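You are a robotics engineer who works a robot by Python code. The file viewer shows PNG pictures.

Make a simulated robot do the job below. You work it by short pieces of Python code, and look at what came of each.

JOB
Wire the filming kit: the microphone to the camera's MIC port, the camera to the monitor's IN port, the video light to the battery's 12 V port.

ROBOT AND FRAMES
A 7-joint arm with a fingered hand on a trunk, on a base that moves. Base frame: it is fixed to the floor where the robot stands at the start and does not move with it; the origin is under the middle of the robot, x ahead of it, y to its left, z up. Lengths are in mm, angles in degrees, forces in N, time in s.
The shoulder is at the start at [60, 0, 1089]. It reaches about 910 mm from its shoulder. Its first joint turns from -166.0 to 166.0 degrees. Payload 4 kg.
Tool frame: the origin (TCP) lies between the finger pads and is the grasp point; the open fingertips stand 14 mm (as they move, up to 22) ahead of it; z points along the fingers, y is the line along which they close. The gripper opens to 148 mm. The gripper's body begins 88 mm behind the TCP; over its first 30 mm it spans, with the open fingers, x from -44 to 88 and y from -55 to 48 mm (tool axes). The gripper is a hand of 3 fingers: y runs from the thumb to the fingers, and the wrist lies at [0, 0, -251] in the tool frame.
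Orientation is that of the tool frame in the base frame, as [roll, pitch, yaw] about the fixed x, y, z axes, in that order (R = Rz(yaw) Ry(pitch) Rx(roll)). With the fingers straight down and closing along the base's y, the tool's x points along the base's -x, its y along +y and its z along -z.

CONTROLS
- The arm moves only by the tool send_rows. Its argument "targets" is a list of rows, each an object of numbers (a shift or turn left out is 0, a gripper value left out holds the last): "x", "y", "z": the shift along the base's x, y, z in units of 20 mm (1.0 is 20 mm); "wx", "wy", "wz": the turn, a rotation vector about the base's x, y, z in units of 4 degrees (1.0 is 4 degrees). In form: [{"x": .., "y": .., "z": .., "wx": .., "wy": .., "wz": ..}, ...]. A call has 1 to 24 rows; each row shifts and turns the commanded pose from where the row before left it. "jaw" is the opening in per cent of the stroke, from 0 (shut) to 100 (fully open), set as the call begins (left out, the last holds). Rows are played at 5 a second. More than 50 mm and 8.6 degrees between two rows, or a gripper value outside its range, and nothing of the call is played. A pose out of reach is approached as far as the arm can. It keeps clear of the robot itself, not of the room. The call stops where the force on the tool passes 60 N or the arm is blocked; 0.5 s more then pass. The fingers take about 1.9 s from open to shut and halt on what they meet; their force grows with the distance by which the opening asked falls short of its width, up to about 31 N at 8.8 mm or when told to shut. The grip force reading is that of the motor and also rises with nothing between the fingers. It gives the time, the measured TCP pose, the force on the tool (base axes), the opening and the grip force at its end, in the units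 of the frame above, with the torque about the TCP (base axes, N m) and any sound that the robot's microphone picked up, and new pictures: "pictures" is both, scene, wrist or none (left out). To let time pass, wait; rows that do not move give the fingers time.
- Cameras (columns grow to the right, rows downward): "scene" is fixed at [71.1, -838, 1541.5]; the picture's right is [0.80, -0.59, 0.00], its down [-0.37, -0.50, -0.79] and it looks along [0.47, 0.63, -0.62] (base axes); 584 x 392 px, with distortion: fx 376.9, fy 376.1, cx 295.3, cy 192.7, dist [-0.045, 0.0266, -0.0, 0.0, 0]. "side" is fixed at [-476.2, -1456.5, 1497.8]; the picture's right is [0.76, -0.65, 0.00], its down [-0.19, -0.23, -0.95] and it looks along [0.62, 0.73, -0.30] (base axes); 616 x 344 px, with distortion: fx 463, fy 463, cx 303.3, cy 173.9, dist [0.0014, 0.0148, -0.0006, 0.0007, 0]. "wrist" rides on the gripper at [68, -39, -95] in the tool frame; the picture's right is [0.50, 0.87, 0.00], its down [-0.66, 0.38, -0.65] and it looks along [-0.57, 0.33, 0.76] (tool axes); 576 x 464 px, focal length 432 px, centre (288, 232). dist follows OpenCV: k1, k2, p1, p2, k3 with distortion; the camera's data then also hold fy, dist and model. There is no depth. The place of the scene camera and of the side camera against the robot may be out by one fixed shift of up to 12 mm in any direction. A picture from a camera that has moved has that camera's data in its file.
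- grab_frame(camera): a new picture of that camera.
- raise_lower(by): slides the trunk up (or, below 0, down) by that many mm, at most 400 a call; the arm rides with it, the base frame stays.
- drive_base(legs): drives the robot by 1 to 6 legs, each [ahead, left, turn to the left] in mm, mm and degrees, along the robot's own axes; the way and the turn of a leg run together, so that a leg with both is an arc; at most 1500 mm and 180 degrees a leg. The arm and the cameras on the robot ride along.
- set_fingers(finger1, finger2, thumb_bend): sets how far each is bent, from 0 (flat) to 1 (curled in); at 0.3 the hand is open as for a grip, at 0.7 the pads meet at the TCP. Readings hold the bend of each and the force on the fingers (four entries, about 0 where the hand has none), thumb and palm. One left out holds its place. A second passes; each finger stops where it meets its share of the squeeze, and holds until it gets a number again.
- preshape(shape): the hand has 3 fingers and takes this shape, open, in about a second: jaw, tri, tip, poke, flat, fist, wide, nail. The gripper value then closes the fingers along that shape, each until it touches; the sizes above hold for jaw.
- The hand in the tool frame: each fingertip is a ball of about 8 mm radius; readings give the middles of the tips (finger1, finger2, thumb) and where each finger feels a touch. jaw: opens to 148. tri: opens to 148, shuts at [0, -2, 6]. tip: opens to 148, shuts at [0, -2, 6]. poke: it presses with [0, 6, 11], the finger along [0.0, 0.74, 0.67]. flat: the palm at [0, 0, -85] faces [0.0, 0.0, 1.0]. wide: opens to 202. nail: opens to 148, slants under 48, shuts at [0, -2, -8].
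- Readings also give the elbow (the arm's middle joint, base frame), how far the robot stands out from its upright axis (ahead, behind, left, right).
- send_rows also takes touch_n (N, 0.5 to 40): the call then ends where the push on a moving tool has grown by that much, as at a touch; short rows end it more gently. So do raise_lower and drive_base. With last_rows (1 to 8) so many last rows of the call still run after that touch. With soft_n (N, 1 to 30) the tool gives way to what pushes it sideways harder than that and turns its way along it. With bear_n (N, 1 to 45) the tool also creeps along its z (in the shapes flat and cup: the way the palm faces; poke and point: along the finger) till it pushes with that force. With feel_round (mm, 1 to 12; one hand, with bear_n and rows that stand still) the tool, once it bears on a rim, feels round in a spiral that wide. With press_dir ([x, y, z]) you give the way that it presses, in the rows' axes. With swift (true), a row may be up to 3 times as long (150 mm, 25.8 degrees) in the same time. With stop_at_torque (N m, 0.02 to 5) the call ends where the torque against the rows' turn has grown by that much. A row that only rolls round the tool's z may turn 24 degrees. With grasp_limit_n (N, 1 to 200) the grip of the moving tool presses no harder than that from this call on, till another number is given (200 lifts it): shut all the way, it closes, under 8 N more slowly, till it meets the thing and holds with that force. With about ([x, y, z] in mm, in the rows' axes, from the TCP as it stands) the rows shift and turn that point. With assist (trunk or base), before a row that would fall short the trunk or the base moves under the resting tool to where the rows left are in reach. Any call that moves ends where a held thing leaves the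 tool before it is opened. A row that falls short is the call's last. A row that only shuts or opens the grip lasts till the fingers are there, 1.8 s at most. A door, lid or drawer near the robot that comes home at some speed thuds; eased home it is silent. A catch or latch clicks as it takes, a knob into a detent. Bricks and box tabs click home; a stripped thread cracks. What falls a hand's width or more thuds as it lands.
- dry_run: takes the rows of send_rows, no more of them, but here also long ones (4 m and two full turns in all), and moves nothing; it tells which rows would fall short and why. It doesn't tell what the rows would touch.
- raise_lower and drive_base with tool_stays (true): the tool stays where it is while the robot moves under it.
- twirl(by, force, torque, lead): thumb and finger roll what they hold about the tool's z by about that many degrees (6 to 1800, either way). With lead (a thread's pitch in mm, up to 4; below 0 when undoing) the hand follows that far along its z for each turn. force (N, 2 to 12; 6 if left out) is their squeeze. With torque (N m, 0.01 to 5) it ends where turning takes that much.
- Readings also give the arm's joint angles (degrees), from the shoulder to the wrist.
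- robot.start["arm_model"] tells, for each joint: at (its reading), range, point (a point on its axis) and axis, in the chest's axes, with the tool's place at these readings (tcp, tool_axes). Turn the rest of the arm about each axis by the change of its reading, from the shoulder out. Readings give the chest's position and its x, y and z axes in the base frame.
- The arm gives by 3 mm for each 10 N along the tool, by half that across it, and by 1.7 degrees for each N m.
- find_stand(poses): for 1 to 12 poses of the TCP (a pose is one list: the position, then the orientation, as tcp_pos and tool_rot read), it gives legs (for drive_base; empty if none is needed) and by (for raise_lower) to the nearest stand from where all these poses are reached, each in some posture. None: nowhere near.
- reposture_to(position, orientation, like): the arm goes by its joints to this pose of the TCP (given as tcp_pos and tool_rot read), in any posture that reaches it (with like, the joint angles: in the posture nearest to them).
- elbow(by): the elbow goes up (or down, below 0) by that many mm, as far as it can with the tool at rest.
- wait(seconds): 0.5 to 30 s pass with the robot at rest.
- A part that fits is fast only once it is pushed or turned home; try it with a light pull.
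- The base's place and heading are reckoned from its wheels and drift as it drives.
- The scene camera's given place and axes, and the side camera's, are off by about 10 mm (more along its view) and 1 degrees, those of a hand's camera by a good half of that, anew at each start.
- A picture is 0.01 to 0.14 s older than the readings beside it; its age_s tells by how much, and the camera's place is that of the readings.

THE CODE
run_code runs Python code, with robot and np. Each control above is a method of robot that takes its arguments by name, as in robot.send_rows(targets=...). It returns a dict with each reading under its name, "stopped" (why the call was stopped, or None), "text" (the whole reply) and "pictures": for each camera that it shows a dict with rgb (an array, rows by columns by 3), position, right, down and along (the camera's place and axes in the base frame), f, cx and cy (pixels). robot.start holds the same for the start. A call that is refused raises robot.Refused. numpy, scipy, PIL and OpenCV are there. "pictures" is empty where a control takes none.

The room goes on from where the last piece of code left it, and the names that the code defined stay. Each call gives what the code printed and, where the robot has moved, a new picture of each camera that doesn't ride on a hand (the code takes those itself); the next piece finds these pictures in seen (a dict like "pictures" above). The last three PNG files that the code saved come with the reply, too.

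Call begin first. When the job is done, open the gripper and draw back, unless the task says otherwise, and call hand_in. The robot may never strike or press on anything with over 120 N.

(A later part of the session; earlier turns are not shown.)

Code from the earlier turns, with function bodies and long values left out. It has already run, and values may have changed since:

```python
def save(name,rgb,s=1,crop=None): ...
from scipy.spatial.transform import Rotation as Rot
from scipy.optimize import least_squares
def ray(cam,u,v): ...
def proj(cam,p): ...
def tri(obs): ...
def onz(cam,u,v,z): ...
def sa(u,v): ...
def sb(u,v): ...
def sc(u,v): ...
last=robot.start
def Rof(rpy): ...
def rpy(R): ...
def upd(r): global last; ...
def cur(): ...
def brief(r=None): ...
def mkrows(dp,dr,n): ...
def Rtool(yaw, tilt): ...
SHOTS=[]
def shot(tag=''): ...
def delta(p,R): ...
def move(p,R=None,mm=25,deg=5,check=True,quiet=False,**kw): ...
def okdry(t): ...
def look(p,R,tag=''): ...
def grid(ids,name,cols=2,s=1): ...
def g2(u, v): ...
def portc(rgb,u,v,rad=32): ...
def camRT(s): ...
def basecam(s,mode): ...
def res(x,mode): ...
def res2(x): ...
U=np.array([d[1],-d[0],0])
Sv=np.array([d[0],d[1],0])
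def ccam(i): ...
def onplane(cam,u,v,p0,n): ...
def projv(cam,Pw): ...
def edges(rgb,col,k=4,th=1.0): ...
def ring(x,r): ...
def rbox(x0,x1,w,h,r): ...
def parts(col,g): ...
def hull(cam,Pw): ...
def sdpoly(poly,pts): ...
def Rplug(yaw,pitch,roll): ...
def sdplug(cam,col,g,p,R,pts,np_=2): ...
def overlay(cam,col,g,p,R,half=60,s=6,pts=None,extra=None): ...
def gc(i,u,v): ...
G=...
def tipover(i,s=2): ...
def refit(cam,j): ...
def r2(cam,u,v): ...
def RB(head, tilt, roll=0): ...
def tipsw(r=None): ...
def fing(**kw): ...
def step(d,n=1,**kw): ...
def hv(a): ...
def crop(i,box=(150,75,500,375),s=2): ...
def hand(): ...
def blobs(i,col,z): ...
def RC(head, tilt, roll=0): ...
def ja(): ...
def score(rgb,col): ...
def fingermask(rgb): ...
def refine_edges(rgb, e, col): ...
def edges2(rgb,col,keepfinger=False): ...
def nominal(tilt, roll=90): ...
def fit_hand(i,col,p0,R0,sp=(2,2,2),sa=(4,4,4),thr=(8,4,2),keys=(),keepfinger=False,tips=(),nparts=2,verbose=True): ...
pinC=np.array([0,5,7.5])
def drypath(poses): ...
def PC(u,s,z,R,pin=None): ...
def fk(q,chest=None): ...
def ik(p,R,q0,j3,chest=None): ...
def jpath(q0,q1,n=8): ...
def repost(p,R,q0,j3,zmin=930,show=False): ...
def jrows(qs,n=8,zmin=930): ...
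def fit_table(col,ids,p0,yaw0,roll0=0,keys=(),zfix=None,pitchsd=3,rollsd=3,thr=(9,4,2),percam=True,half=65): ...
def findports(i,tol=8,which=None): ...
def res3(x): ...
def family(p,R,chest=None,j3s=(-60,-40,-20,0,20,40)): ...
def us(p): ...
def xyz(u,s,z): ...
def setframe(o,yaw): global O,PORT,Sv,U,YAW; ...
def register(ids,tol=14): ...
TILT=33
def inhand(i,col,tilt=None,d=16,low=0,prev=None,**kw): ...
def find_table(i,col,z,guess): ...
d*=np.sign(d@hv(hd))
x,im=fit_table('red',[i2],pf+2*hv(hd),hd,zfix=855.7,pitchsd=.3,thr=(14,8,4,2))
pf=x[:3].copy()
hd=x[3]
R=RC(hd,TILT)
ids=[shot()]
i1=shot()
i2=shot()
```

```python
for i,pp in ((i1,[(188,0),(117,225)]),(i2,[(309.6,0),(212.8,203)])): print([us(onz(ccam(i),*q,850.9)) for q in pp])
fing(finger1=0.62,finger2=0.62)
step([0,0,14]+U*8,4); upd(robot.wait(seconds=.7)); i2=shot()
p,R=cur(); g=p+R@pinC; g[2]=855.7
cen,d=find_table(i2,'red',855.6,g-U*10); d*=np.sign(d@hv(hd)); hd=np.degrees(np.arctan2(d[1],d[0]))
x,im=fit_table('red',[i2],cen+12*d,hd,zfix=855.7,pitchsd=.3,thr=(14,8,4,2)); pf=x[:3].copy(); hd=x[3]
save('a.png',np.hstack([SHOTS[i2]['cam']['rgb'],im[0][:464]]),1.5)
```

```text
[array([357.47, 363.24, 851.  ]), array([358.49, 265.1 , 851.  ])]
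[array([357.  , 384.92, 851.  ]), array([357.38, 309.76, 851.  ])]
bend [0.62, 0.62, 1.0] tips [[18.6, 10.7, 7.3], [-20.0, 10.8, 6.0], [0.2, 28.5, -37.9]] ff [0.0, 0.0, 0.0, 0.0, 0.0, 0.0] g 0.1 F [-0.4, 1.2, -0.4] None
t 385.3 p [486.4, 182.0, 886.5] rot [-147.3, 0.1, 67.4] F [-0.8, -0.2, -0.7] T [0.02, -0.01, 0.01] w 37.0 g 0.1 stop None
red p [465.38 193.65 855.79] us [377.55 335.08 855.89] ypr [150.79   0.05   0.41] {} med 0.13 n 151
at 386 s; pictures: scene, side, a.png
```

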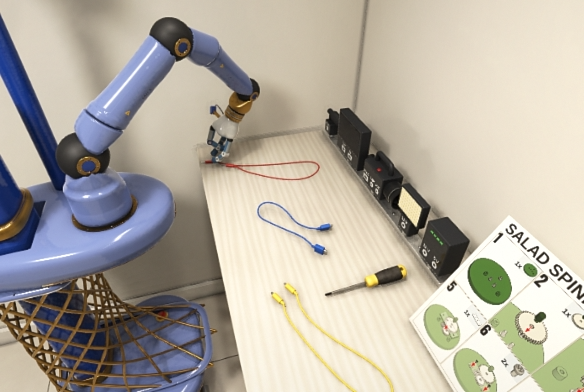

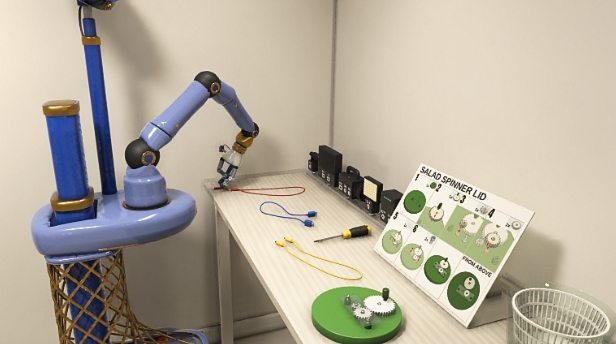

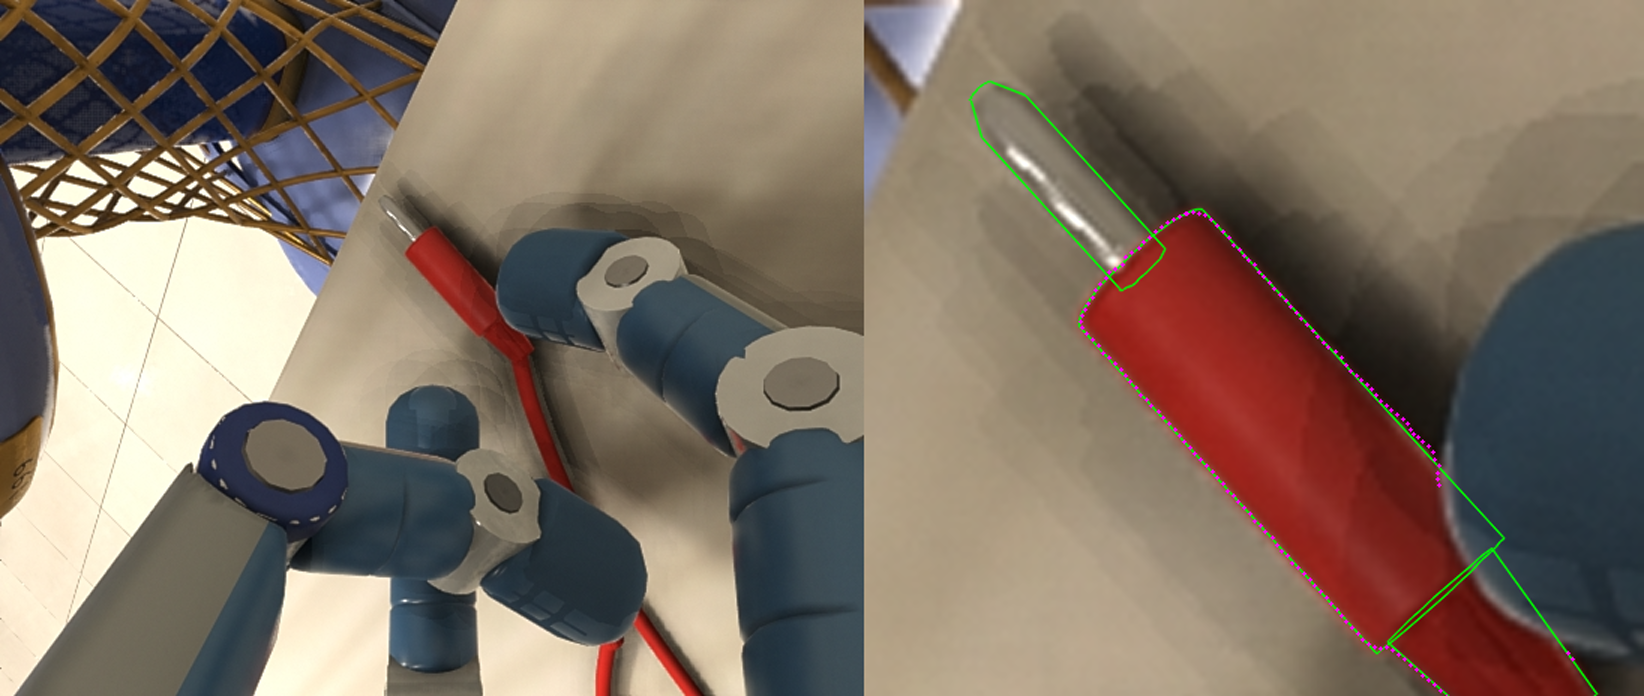

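```python
EDGE=357.4
R=RC(hd+4,TILT)
fing(finger1=0.68,finger2=0.68); upd(robot.wait(seconds=1)); hand()
pin=np.array(last['fingertips'][:2]).mean(0)
move(pf-22*hv(hd)+[0,0,14]-R@pin,R,mm=6,touch_n=3)
step([0,0,-10],20,touch_n=1.5); upd(robot.wait(seconds=.7)); hand(); print(last['mean force']); ids=[shot()]
step(-U*20,8); upd(robot.wait(seconds=.5)); hand(); print(last['mean force']); ids.append(shot())
for i in ids:
    p,R_,_=inhand(i,'red',d=22,low=7,sp=(3,3,3)); print(us(SHOTS[i]['p']+SHOTS[i]['R']@p))
save('a.png',np.hstack([crop(i,(150,75,450,350),3) for i in ids]))
```

```text
bend [0.68, 0.68, 1.0] tips [[9.8, 5.5, 5.2], [-11.0, 5.8, 6.3], [0.1, 28.1, -39.0]] ff [0.0, 0.1, 0.0, 0.0, 0.1, 0.0] g 0.0 F [-0.4, -0.1, -0.5] None
tips [[9.8, 5.5, 5.2], [-11.0, 5.8, 6.3]] ff [0.1, 0.1] touch None
t 388.9 p [482.7, 187.0, 878.1] rot [-146.7, 0.0, 64.4] F [0.0, 0.1, -0.3] T [-0.01, 0.02, -0.01] w 35.0 g 0.1 stop None
t 392.8 p [483.4, 185.3, 869.1] rot [-146.9, -0.1, 64.3] F [0.2, 0.1, -0.3] T [-0.01, 0.04, -0.02] w 36.0 g 0.4 stop stopped in row 17: the force on the tool changed by as much as was asked; the commanded pose now lies on the row's line, as far along as the tool got
tips [[10.3, 5.8, 5.3], [-10.8, 5.7, 6.9]] ff [0.1, 0.3] touch [None, [-4.5, 8.3, 10.4], None]
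[0.14, 0.23, 0.21]
t 395.6 p [463.9, 192.2, 870.1] rot [-146.9, 0.0, 64.4] F [0.4, -0.6, 0.6] T [0.04, 0.02, 0.01] w 36.4 g 0.3 stop None
tips [[9.4, 6.4, 6.3], [-10.4, 4.8, 6.2]] ff [0.3, 0.1] touch [[4.1, 8.4, 9.6], None, None]
[0.06, 0.07, 0.52]
red d [-0.26 -1.46  0.54] rot(roll,pitch,yaw) [-0.32  1.05 -0.81] [] sd [0.26 0.51 0.82 3.92 2.1  1.41] n 126 med 0.16
  pinch 21.9 behind front; axis left -1.1, up -6.1 of tips; yaw -0.8, nose up -1.0
[377.35 336.54 854.53]
red d [-10.84  -1.23   0.94] rot(roll,pitch,yaw) [-0.22  1.29  1.49] [] sd [0.13 0.54 0.81 3.93 1.84 1.19] n 136 med 0.32
  pinch 11.3 behind front; axis left -1.5, up -5.8 of tips; yaw 1.5, nose up -1.3
[366.98 335.07 855.88]
at 396 s; pictures: scene, side, a.png
```

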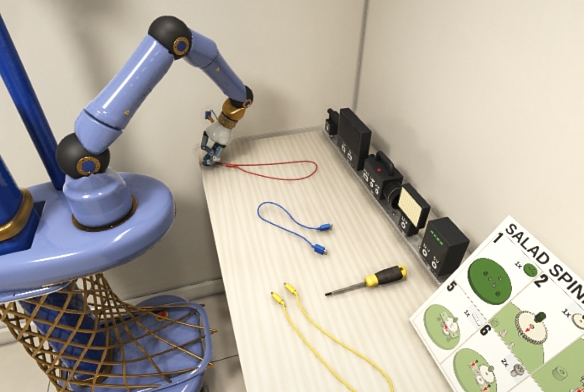

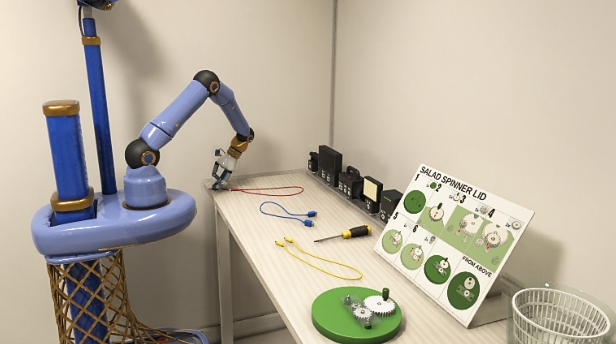

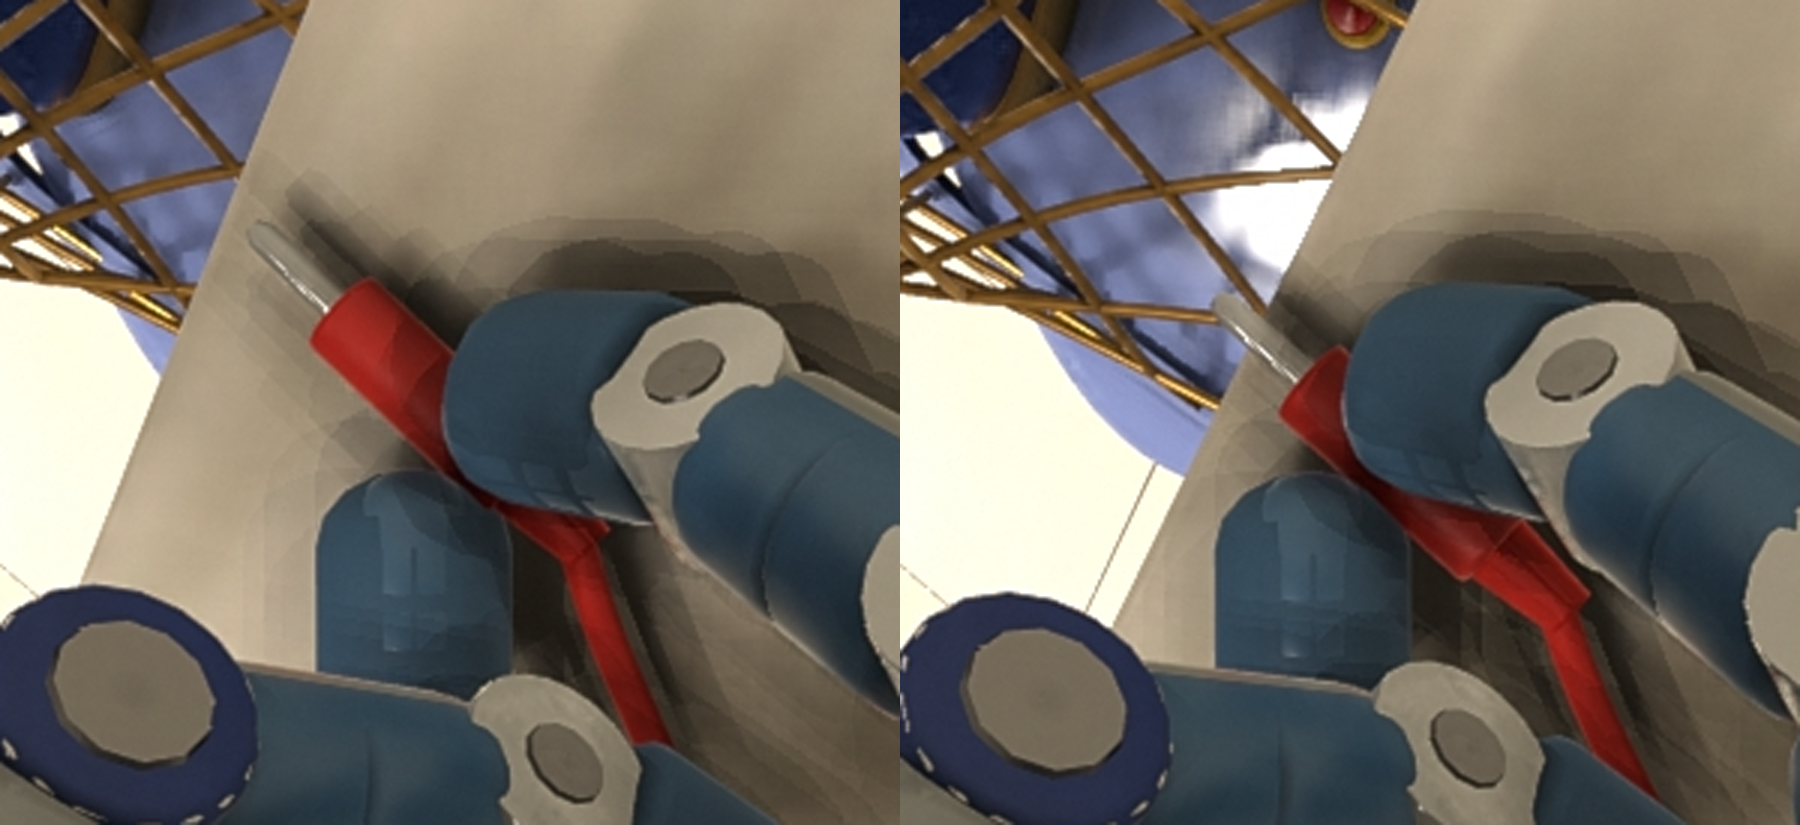

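```python
fing(finger1=0.665,finger2=0.665)
step(U*11+[0,0,.7],4)
fing(finger1=0.69,finger2=0.69); upd(robot.wait(seconds=.7)); hand(); ids=[shot()]
for k in range(2):
    step(-U*13.5,6); upd(robot.wait(seconds=.5)); hand(); print(last['mean force']); ids.append(shot())
for i in ids:
    p,R_,_=inhand(i,'red',d=21,low=7,sp=(3,3,3)); print(us(SHOTS[i]['p']+SHOTS[i]['R']@p))
save('a.png',np.hstack([crop(i,(150,75,450,350),2) for i in ids]))
```

```text
bend [0.66, 0.66, 1.0] tips [[13.1, 8.6, 4.9], [-13.2, 6.9, 5.9], [0.2, 28.8, -37.5]] ff [0.1, 0.1, 0.1, 0.0, 0.0, 0.0] g 0.1 F [-0.5, 0.2, -1.3] None
t 398.1 p [475.2, 187.8, 871.4] rot [-146.8, -0.1, 64.3] F [0.5, 0.2, 0.8] T [0.03, 0.01, 0.02] w 35.9 g 0.2 stop None
bend [0.69, 0.69, 1.0] tips [[9.7, 3.9, 6.1], [-8.9, 5.0, 5.6], [-0.3, 28.1, -38.4]] ff [0.8, 0.8, 0.1, 0.1, 0.1, 0.1] g 0.6 F [1.2, 0.9, -0.5] None
tips [[7.9, 6.3, 7.0], [-8.9, 5.0, 5.6]] ff [2.4, 1.2] touch [[4.4, 8.2, 11.1], [-5.3, 8.4, 13.4], None]
t 402.1 p [461.9, 193.1, 871.8] rot [-146.8, -0.1, 64.3] F [0.0, 0.1, 0.4] T [0.03, -0.02, 0.03] w 36.2 g 0.3 stop stopped in row 6: the held thing left the tool; the commanded pose is now the measured one
tips [[9.1, 4.6, 6.4], [-8.9, 5.0, 5.6]] ff [0.3, 0.2] touch None
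[0.11, 0.54, 0.24]
t 404.3 p [450.4, 198.0, 871.4] rot [-146.8, -0.1, 64.3] F [0.3, -0.5, 0.4] T [0.02, 0.02, -0.03] w 34.5 g 0.8 stop None
tips [[11.1, 5.5, 4.6], [-7.5, 3.9, 6.4]] ff [1.1, 1.2] touch [[6.9, 9.5, 13.6], [-2.9, 6.8, 13.3], None]
[-0.2, 0.04, 0.05]
red d [ 1.24 -2.15 -1.46] rot(roll,pitch,yaw) [-0.11  2.44 -0.92] [] sd [0.35 0.56 0.94 3.92 2.21 1.49] n 96 med 0.11
  pinch 22.6 behind front; axis left -1.8, up -7.5 of tips; yaw -0.9, nose up -2.4
[368.11 337.09 854.95]
red d [-0.19  0.17 -1.31] rot(roll,pitch,yaw) [0.05 0.8  2.98] [] sd [0.36 0.62 0.99 3.91 2.37 1.54] n 98 med 0.19
  pinch 20.9 behind front; axis left -0.9, up -8.0 of tips; yaw 3.0, nose up -0.8
[354.46 335.74 856.02]
red d [-0.11  0.2  -4.49] rot(roll,pitch,yaw) [ 0.81  1.86 -2.85] [] sd [0.36 0.6  1.03 3.9  2.4  1.57] n 93 med 0.13
  pinch 21.2 behind front; axis left 1.2, up -10.8 of tips; yaw -2.8, nose up -1.9
[342.35 338.11 853.01]
at 405 s; pictures: scene, side, a.png
```

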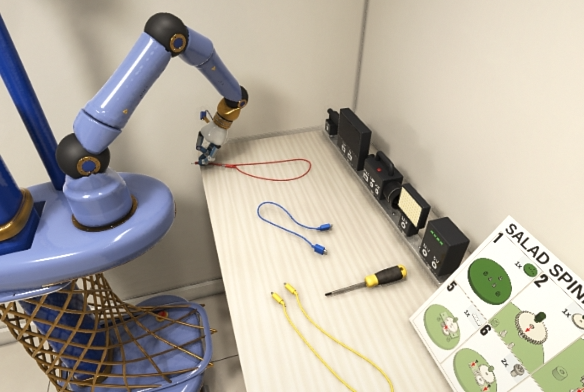

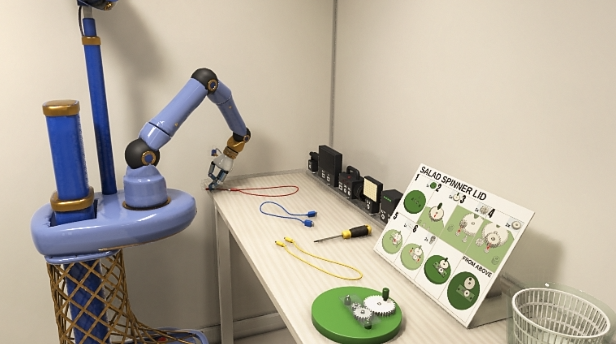

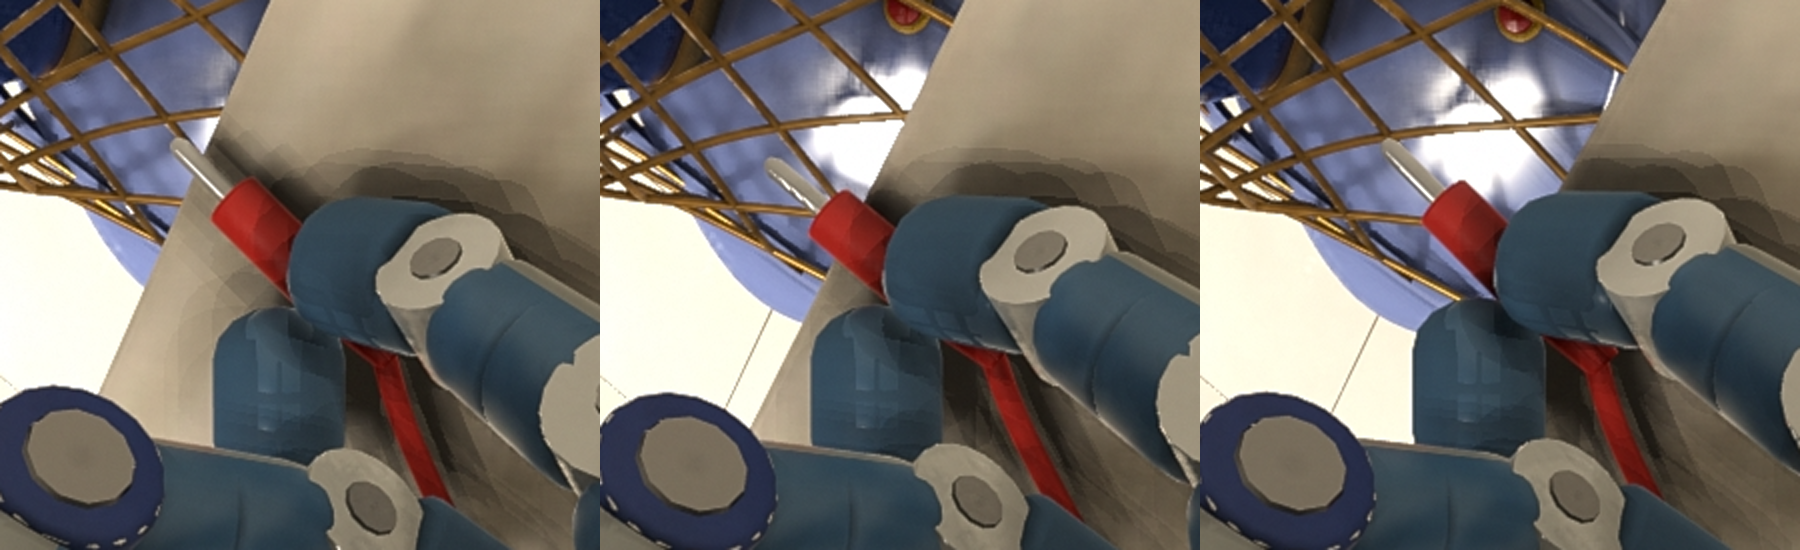

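```python
step(-U*5,4); upd(robot.wait(seconds=.5)); hand(); ids=[shot()]
fing(finger1=0.64,finger2=0.64); ids.append(shot())
upd(robot.wait(seconds=2)); ids.append(shot())
for i in ids:
    p,R_,im=inhand(i,'red',d=21,low=7,sp=(3,3,3),sa=(4,10,4)); print(us(SHOTS[i]['p']+SHOTS[i]['R']@p))
save('a.png',np.hstack([crop(i,(150,75,450,350),2) for i in ids])); save('b.png',im)
```

```text
t 406.0 p [445.0, 198.7, 870.9] rot [-146.8, -0.1, 64.3] F [-0.3, -0.6, -0.2] T [-0.02, 0.0, 0.01] w 34.5 g 0.8 stop None
tips [[11.1, 5.5, 4.6], [-7.5, 3.9, 6.4]] ff [1.0, 1.2] touch [[6.7, 8.5, 12.7], [-3.1, 6.5, 13.1], None]
bend [0.64, 0.63, 1.0] tips [[15.9, 9.7, 5.4], [-16.9, 10.5, 6.0], [-0.3, 29.1, -38.4]] ff [0.1, 0.0, 0.0, 0.0, 0.0, 0.0] g 0.1 F [0.3, 0.3, 0.1] None
red d [-0.17  0.2  -4.35] rot(roll,pitch,yaw) [ 0.77  2.23 -2.51] [] sd [0.37 0.61 1.03 3.89 2.69 1.75] n 96 med 0.11
  pinch 21.2 behind front; axis left 1.1, up -10.5 of tips; yaw -2.5, nose up -2.2
[336.95 337.38 852.35]
red d [ 3.65 -0.69 -2.32] rot(roll,pitch,yaw) [ 1.87 10.91  0.79] [] sd [0.2  0.35 0.57 3.67 2.43 1.46] n 175 med 0.22
  pinch 26.0 behind front; axis left -1.1, up -4.4 of tips; yaw 1.0, nose up -10.9
[337.37 335.91 851.27]
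red d [ 2.91 -0.56 -1.93] rot(roll,pitch,yaw) [ 2.28 10.45  0.43] [] sd [0.2  0.37 0.6  3.63 2.46 1.54] n 164 med 0.22
  pinch 25.1 behind front; axis left -0.8, up -4.4 of tips; yaw 0.6, nose up -10.4
[337.34 335.88 851.2 ]
at 410 s; pictures: scene, side, a.png, b.png
```

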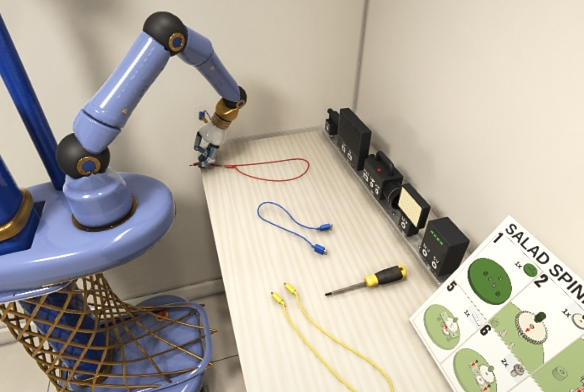

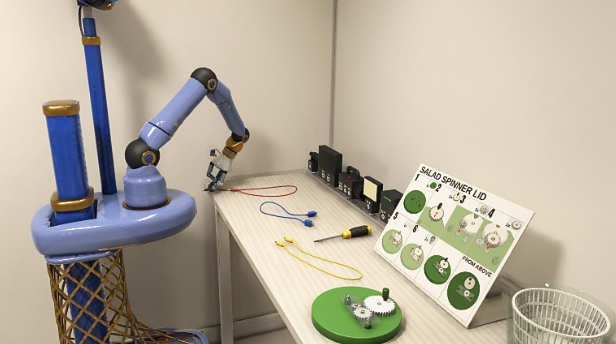

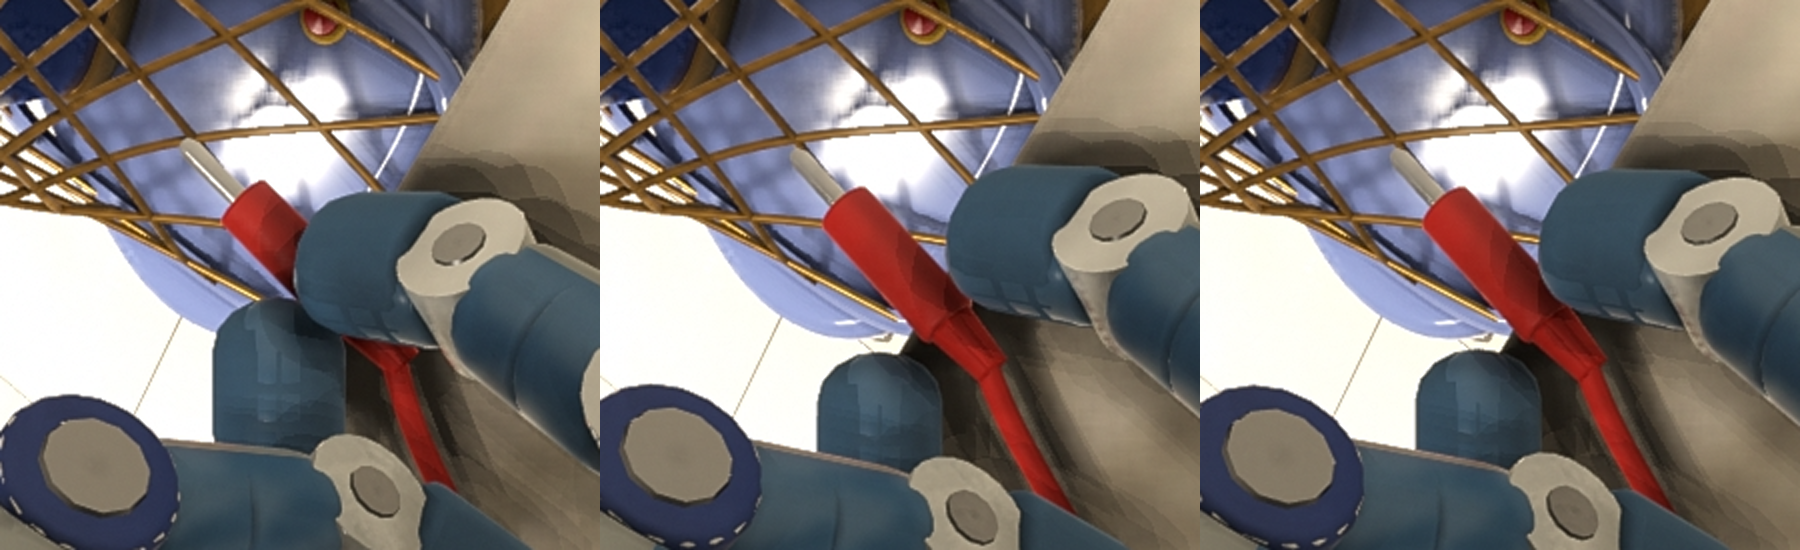

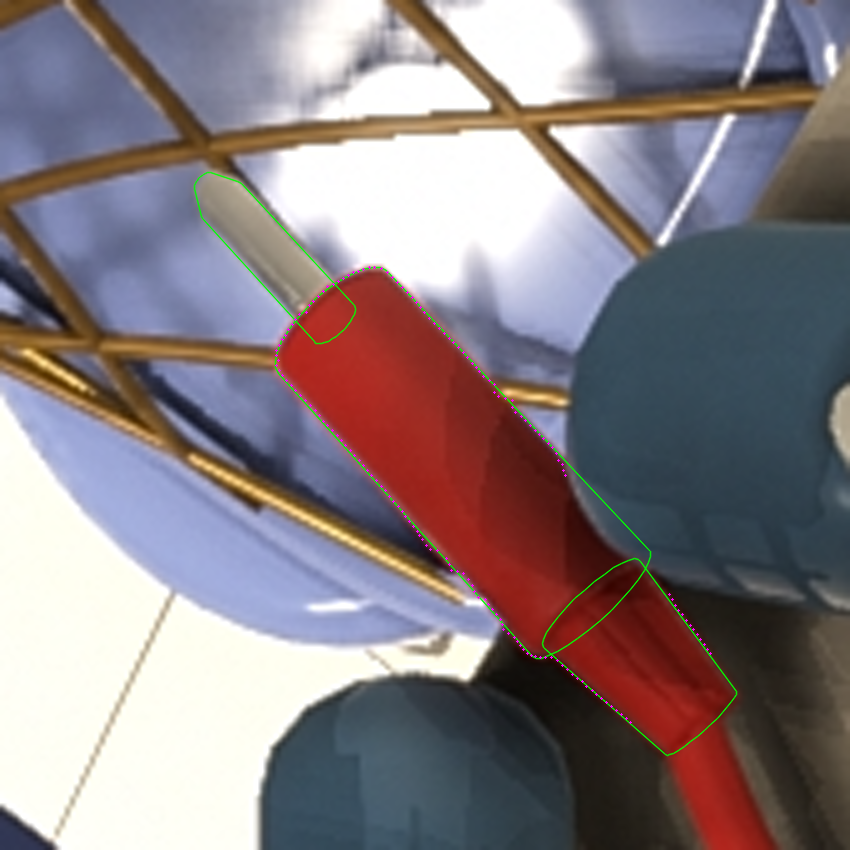

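```python
def world(i,p,R): return SHOTS[i]['p']+SHOTS[i]['R']@p, SHOTS[i]['R']@R
pw,Rw=world(ids[-1],p,R_); a=Rw[:,0]; hd=np.degrees(np.arctan2(a[1],a[0])); dr=-np.degrees(np.arcsin(a[2])); print(hd,dr)
R=RC(hd,TILT-dr); pin=np.array([0,6,6.5]); tgt=pw-11.5*a
fing(finger1=0.65,finger2=0.65)
move(tgt+[0,0,8]-R@pin,R,mm=4,deg=3,touch_n=3)
move(tgt+[0,0,0]-R@pin,R,mm=1,touch_n=2); upd(robot.wait(seconds=.7)); print(last['mean force']); hand(); i=shot()
p,R_,im=inhand(i,'red',d=14,low=0,sp=(3,3,3),sa=(4,6,4)); print(us(world(i,p,R_)[0]))
save('a.png',im)
```

```text
154.92694890161715 10.243130727831769
bend [0.65, 0.65, 1.0] tips [[14.7, 7.5, 6.1], [-15.4, 8.7, 6.2], [-0.1, 29.5, -37.8]] ff [0.1, 0.1, 0.0, 0.0, 0.1, 0.0] g 0.0 F [0.8, 0.1, 0.2] None
t 411.7 p [433.9, 203.0, 869.5] rot [-157.4, -0.1, 64.9] F [-0.4, 0.4, -0.3] T [0.03, 0.0, -0.03] w 35.2 g 0.1 stop None
t 413.7 p [434.1, 204.5, 865.6] rot [-157.4, -0.1, 65.0] F [-3.9, -0.6, 4.0] T [0.02, 0.01, 0.0] w 35.6 g 1.8 stop stopped in row 7: the force on the tool changed by as much as was asked; the commanded pose now lies on the row's line, as far along as the tool got
[-3.17, -0.5, 4.29]
tips [[15.5, 8.8, 6.4], [-15.4, 8.7, 6.2]] ff [6.4, 0.0] touch [[15.4, 14.9, 11.8], None, None]
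red d [ 0.23  0.47 -3.77] rot(roll,pitch,yaw) [0.68 2.16 1.11] [] sd [0.12 0.48 0.75 3.83 2.   1.26] n 177 med 0.25
  pinch 14.4 behind front; axis left 0.2, up -3.2 of tips; yaw 1.1, nose up -2.2
[336.72 335.69 850.75]
at 414 s; pictures: scene, side, a.png
```

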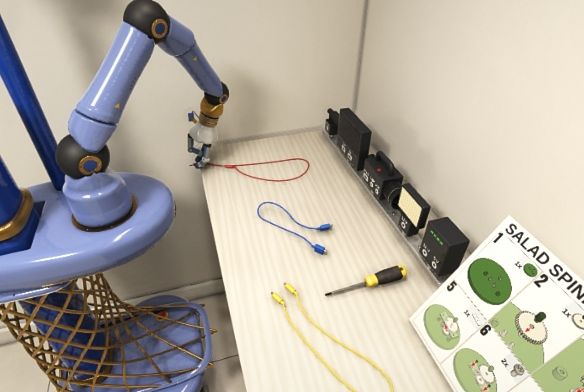

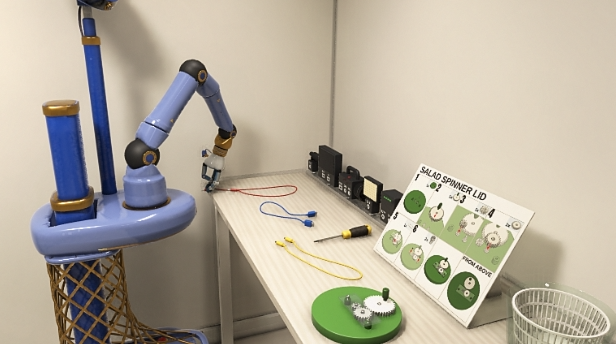

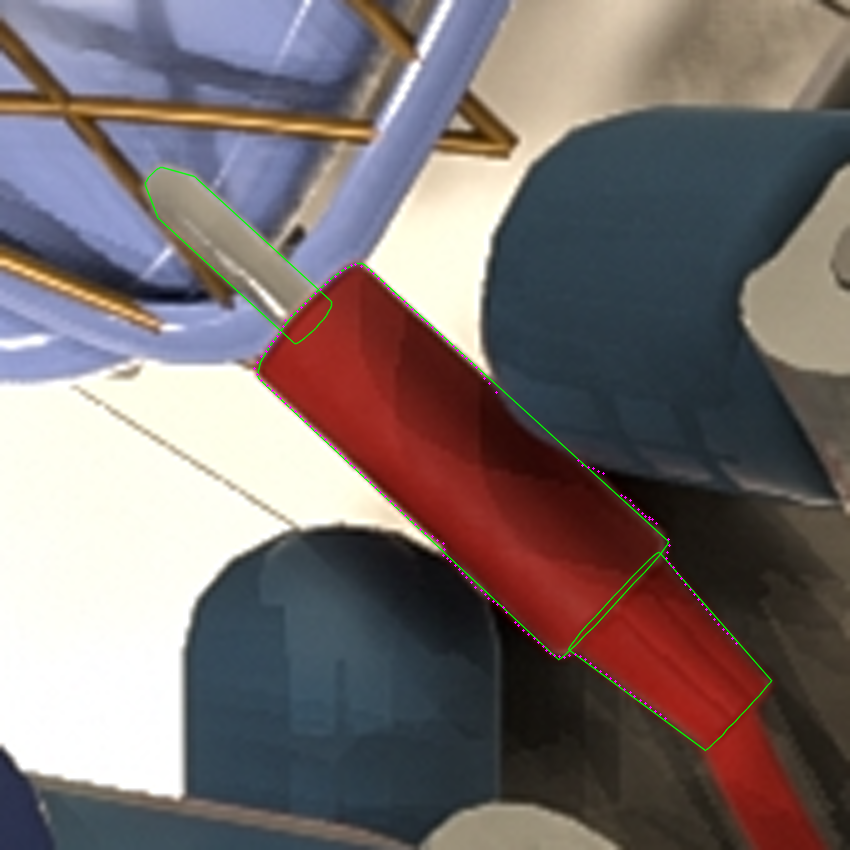

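```python
step(-U*2.2,2)
fing(finger1=0.662,finger2=0.662)
step([0,0,-3.8],8,touch_n=2.5); upd(robot.wait(seconds=.7)); print(last['mean force']); hand(); i=shot()
p,R_,im=inhand(i,'red',d=12,low=0,sp=(3,3,3),sa=(4,6,4)); print(us(world(i,p,R_)[0]))
save('a.png',im)
```

```text
t 415.3 p [433.9, 205.6, 866.4] rot [-157.4, -0.2, 65.0] F [-1.4, 0.3, 2.6] T [0.02, 0.0, -0.01] w 34.9 g 1.4 stop None
bend [0.66, 0.66, 1.0] tips [[13.3, 7.8, 5.9], [-13.8, 7.7, 6.3], [0.2, 27.9, -38.4]] ff [0.1, 0.2, 0.0, 0.1, 0.0, 0.1] g 0.1 F [0.4, -0.8, 0.1] None
t 418.8 p [432.6, 205.9, 863.7] rot [-157.4, -0.1, 65.0] F [-3.1, 0.0, 3.4] T [0.05, 0.0, 0.03] w 35.4 g 2.0 stop stopped in row 8: the force on the tool changed by as much as was asked; the commanded pose now lies on the row's line, as far along as the tool got
[-3.13, 0.07, 2.92]
tips [[13.4, 8.2, 5.7], [-13.8, 7.7, 6.3]] ff [5.3, 0.0] touch [[16.3, 15.2, 8.0], None, None]
red d [-0.72  0.05 -1.28] rot(roll,pitch,yaw) [0.23 1.25 1.78] [] sd [0.11 0.49 0.74 3.96 1.88 1.21] n 169 med 0.29
  pinch 11.3 behind front; axis left -0.3, up -1.0 of tips; yaw 1.8, nose up -1.2
[336.77 336.3  852.31]
at 419 s; pictures: scene, side, a.png
```

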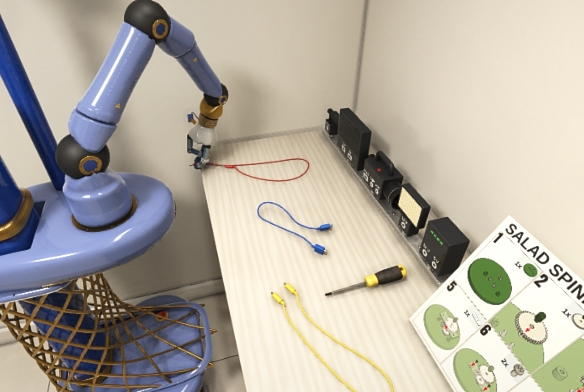

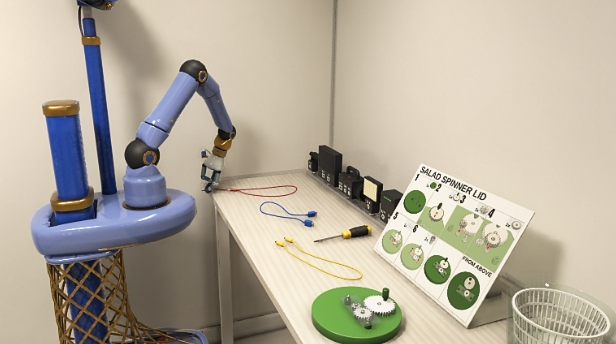

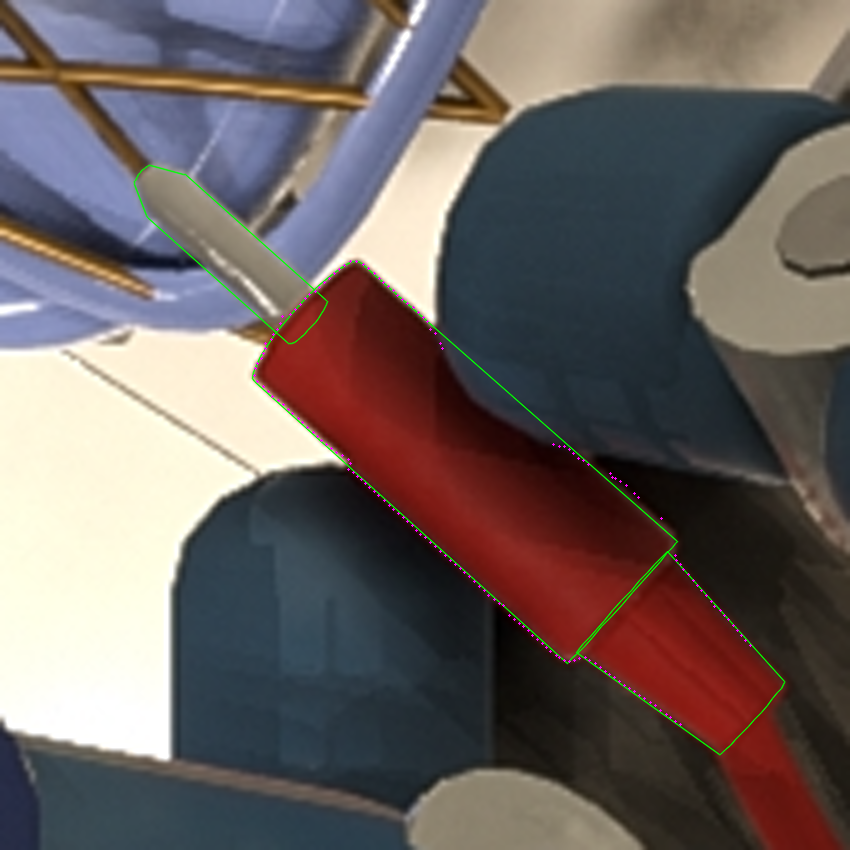

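```python
step(-U*0.8+[0,0,-.3],1)
fing(finger1=0.7,finger2=0.7); upd(robot.wait(seconds=.7)); hand(); ids=[shot()]; print(last['mean force'])
step([0,0,6],6); upd(robot.wait(seconds=1)); hand(); ids.append(shot())
ims=[]
for i in ids:
    p,R_,im=inhand(i,'red',d=11,low=1,sp=(3,3,3),sa=(4,6,4)); ims.append(im)
save('a.png',np.hstack(ims))
```

```text
t 420.2 p [432.3, 206.1, 863.4] rot [-157.4, -0.1, 65.0] F [-1.8, 0.3, 1.2] T [-0.02, -0.01, 0.06] w 34.4 g 1.3 stop None
bend [0.69, 0.72, 1.0] tips [[7.7, 2.2, 6.9], [-3.2, 2.0, 3.7], [-0.1, 29.1, -38.1]] ff [0.0, 0.0, 0.1, 0.0, 0.1, 0.1] g 0.0 F [-1.5, 0.5, 0.9] None
tips [[6.6, 3.7, 6.5], [-11.3, 8.2, 7.4]] ff [3.6, 0.9] touch [[3.7, 8.6, 6.3], [-3.8, 10.8, 7.7], None]
[-2.23, 1.12, 1.09]
t 423.3 p [433.2, 205.3, 863.2] rot [-157.4, -0.1, 64.9] F [0.6, 0.3, -0.2] T [0.03, 0.01, 0.02] w 38.2 g 0.0 stop stopped in row 3: the held thing left the tool; the commanded pose is now the measured one
tips [[7.1, 3.3, 6.9], [-8.2, 3.9, 5.8]] ff [0.0, 0.0] touch None
red d [-6.55 -1.07 -9.92] rot(roll,pitch,yaw) [ -1.82  13.37 -14.99] [] sd [0.29 0.35 0.12 3.92 3.6  2.76] n 58 med 0.7
  pinch 6.9 behind front; axis left 0.7, up -9.4 of tips; yaw -15.5, nose up -13.0
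red d [ 1.09 -1.43  2.53] rot(roll,pitch,yaw) [-0.09  3.73 -7.42] [] sd [0.3  0.96 1.48 3.99 3.27 2.3 ] n 27 med 0.66
  pinch 12.0 behind front; axis left 0.1, up 2.3 of tips; yaw -7.4, nose up -3.7
at 424 s; pictures: scene, side, a.png
```

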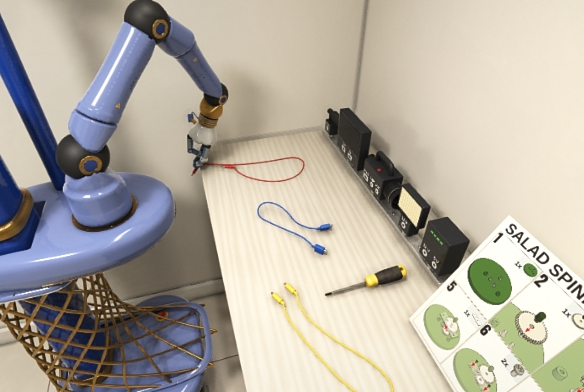

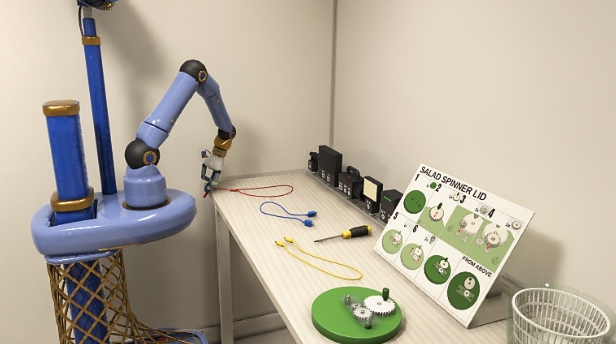

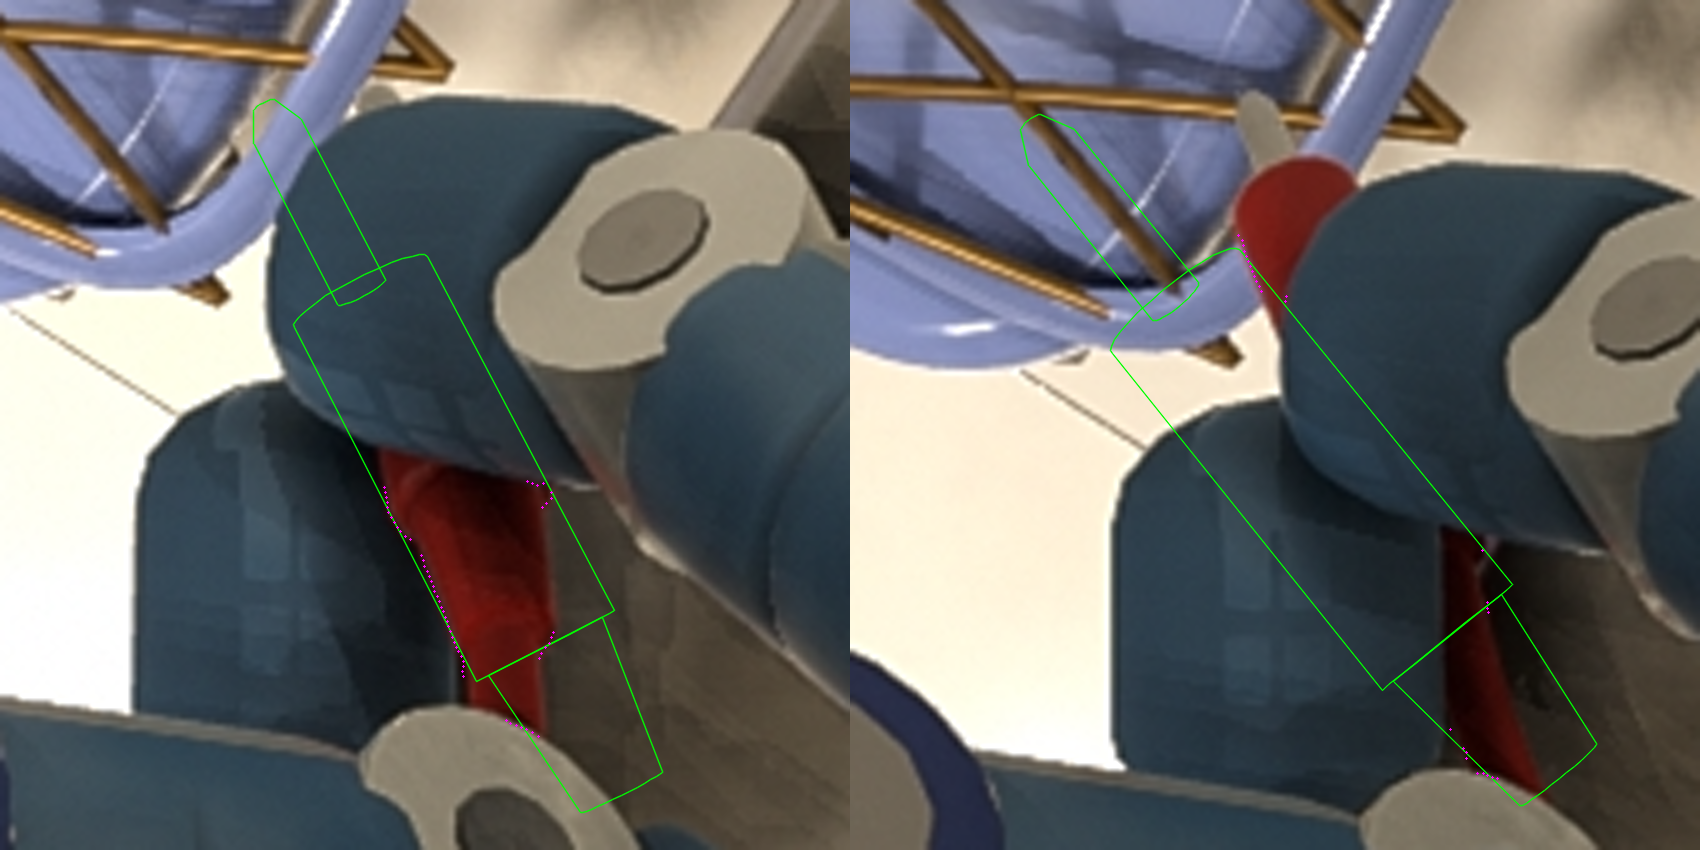

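```python
fing(finger1=0.62,finger2=0.62)
step([0,0,14]-U*4,4); upd(robot.wait(seconds=.7)); i1=shot()
p,R=cur()
move(xyz(345,325,895)-RC(hd,0)@pinC,RC(hd,0)); upd(robot.wait(seconds=.7)); i2=shot(); ja()
move(xyz(335,335,895)-RC(hd+50,0)@pinC,RC(hd+50,0)); upd(robot.wait(seconds=.7)); i3=shot(); ja()
grid([i1,i2,i3],'a.png',3,1.1)
```

```text
bend [0.61, 0.62, 1.0] tips [[21.5, 11.7, 6.0], [-20.2, 12.1, 5.8], [0.2, 28.6, -38.3]] ff [9.4, 0.1, 0.0, 0.0, 0.0, 0.0] g 4.9 F [-4.3, 2.2, 7.0] None
t 426.9 p [429.2, 208.0, 876.9] rot [-157.3, -0.2, 65.0] F [1.1, -0.4, -0.7] T [-0.02, 0.0, 0.02] w 36.3 g 0.0 stop None
t 429.2 p [426.6, 196.5, 902.8] rot [179.9, 0.1, 65.0] F [0.4, -0.2, 0.1] T [0.02, 0.01, 0.02] w 36.3 g 0.1 stop None
J [-36.7, 17.3, 9.1, 128.6, -5.0, 34.6, 55.6] elbow [ 199.48  164.   1400.1 ]
t 432.4 p [421.5, 205.2, 902.7] rot [-179.8, -0.1, 115.2] F [-0.3, 0.1, -0.3] T [0.0, 0.04, 0.01] w 36.5 g 0.1 stop None
J [-28.5, 17.8, 20.2, 128.9, -10.4, 34.9, 12.3] elbow [ 209.25  157.42 1400.6 ]
at 433 s; pictures: scene, side, a.png
```

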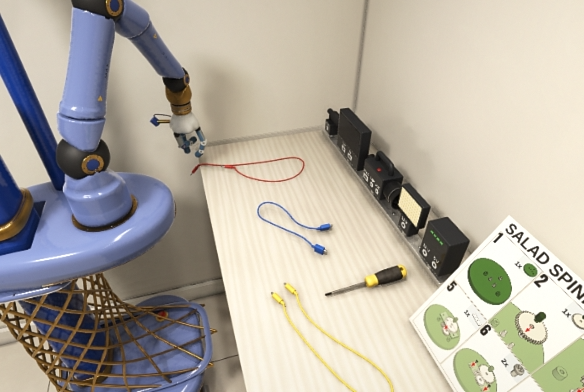

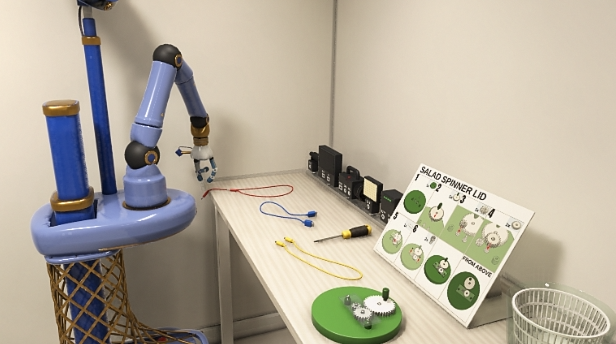

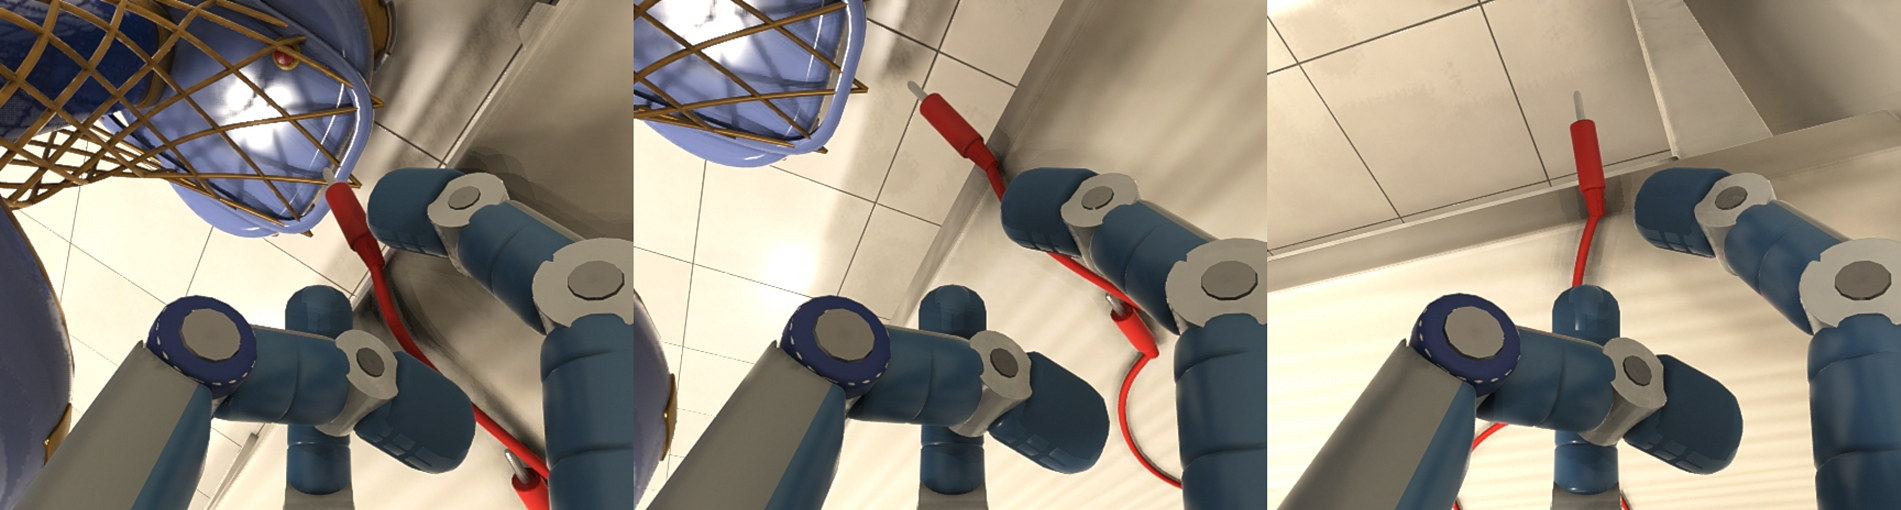

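```python
def g3(u,v): return ((u+.5)/1.1-.5)%576,(v+.5)/1.1-.5
fr=tri([(ccam(i1),*g3(336,190)),(ccam(i2),*g3(928,100)),(ccam(i3),*g3(1582,123))]); en=tri([(ccam(i1),*g3(376,265)),(ccam(i2),*g3(991,170)),(ccam(i3),*g3(1595,216))])
print(us(fr[0]),fr[1],us(en[0]),en[1])
def fit_free(col,ids,p0,R0,thr=(8,4,2),half=65):
    g=G[col]; cams=[ccam(i) for i in ids]; E=[edges2(c['rgb'],col) for c in cams]; m=len(ids); x=np.zeros(6+3*m)
    mk=lambda x,j:(p0+x[:3]+(x[6+3*j:9+3*j] if j is not None else 0),R0@Rot.from_rotvec(x[3:6],degrees=True).as_matrix())
    for th in thr:
        sel=[]
        for j,(c,e) in enumerate(zip(cams,E)):
            p,R=mk(x,j); e=e[np.abs(sdplug(c,col,g,p,R,e))<th]
            end=projv(c,p+R@[-g['L']-g['bl'],0,0])[0]; sel.append(e[np.linalg.norm(e-end,axis=1)>11])
        def f(x):
            r=np.concatenate([sdplug(c,col,g,*mk(x,j),e) for j,(c,e) in enumerate(zip(cams,sel))])
            r=np.sign(r)*np.sqrt(2*(np.sqrt(1+(r/.4)**2)-1))*.4
            return np.r_[r/1.5,x[:3]/10,x[3:6]/20,x[6:]/.45]
        so=least_squares(f,x); x=so.x
    p,R=mk(x,None); a=R[:,0]
    print(col,'us',us(p),'head %.1f droop %.1f'%(np.degrees(np.arctan2(a[1],a[0])),-np.degrees(np.arcsin(a[2]))),'off',x[6:].round(1),'n',[len(s) for s in sel])
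    return p,R,[overlay(c,col,g,*mk(x,j),half=half,s=4,pts=e) for j,(c,e) in enumerate(zip(cams,sel))]
def Raxis(a):
    a=a/np.linalg.norm(a); return Rplug(np.degrees(np.arctan2(a[1],a[0])),-np.degrees(np.arcsin(a[2])),0)
pw,Rw,im=fit_free('red',[i1,i2,i3],fr[0],Raxis(fr[0]-en[0]))
print('mid',us(pw-16*Rw[:,0]),'end',us(pw-35.4*Rw[:,0]))
save('a.png',np.hstack(im))
```

```text
[328.41 332.71 826.09] [[0.8, -0.3], [-0.9, 1.0], [0.6, -0.2]] [353.14 330.39 852.36] [[0.6, 1.8], [-1.4, -2.1], [0.1, 0.8]]
red us [329.63 331.56 824.51] head 159.0 droop 48.4 off [-0.6 -0.1  0.1  0.3 -0.2 -0.   0.3  0.3 -0.1] n [127, 137, 171]
mid [340.24 331.17 836.48] end [353.11 330.7  850.99]
at 433 s; pictures: a.png
```

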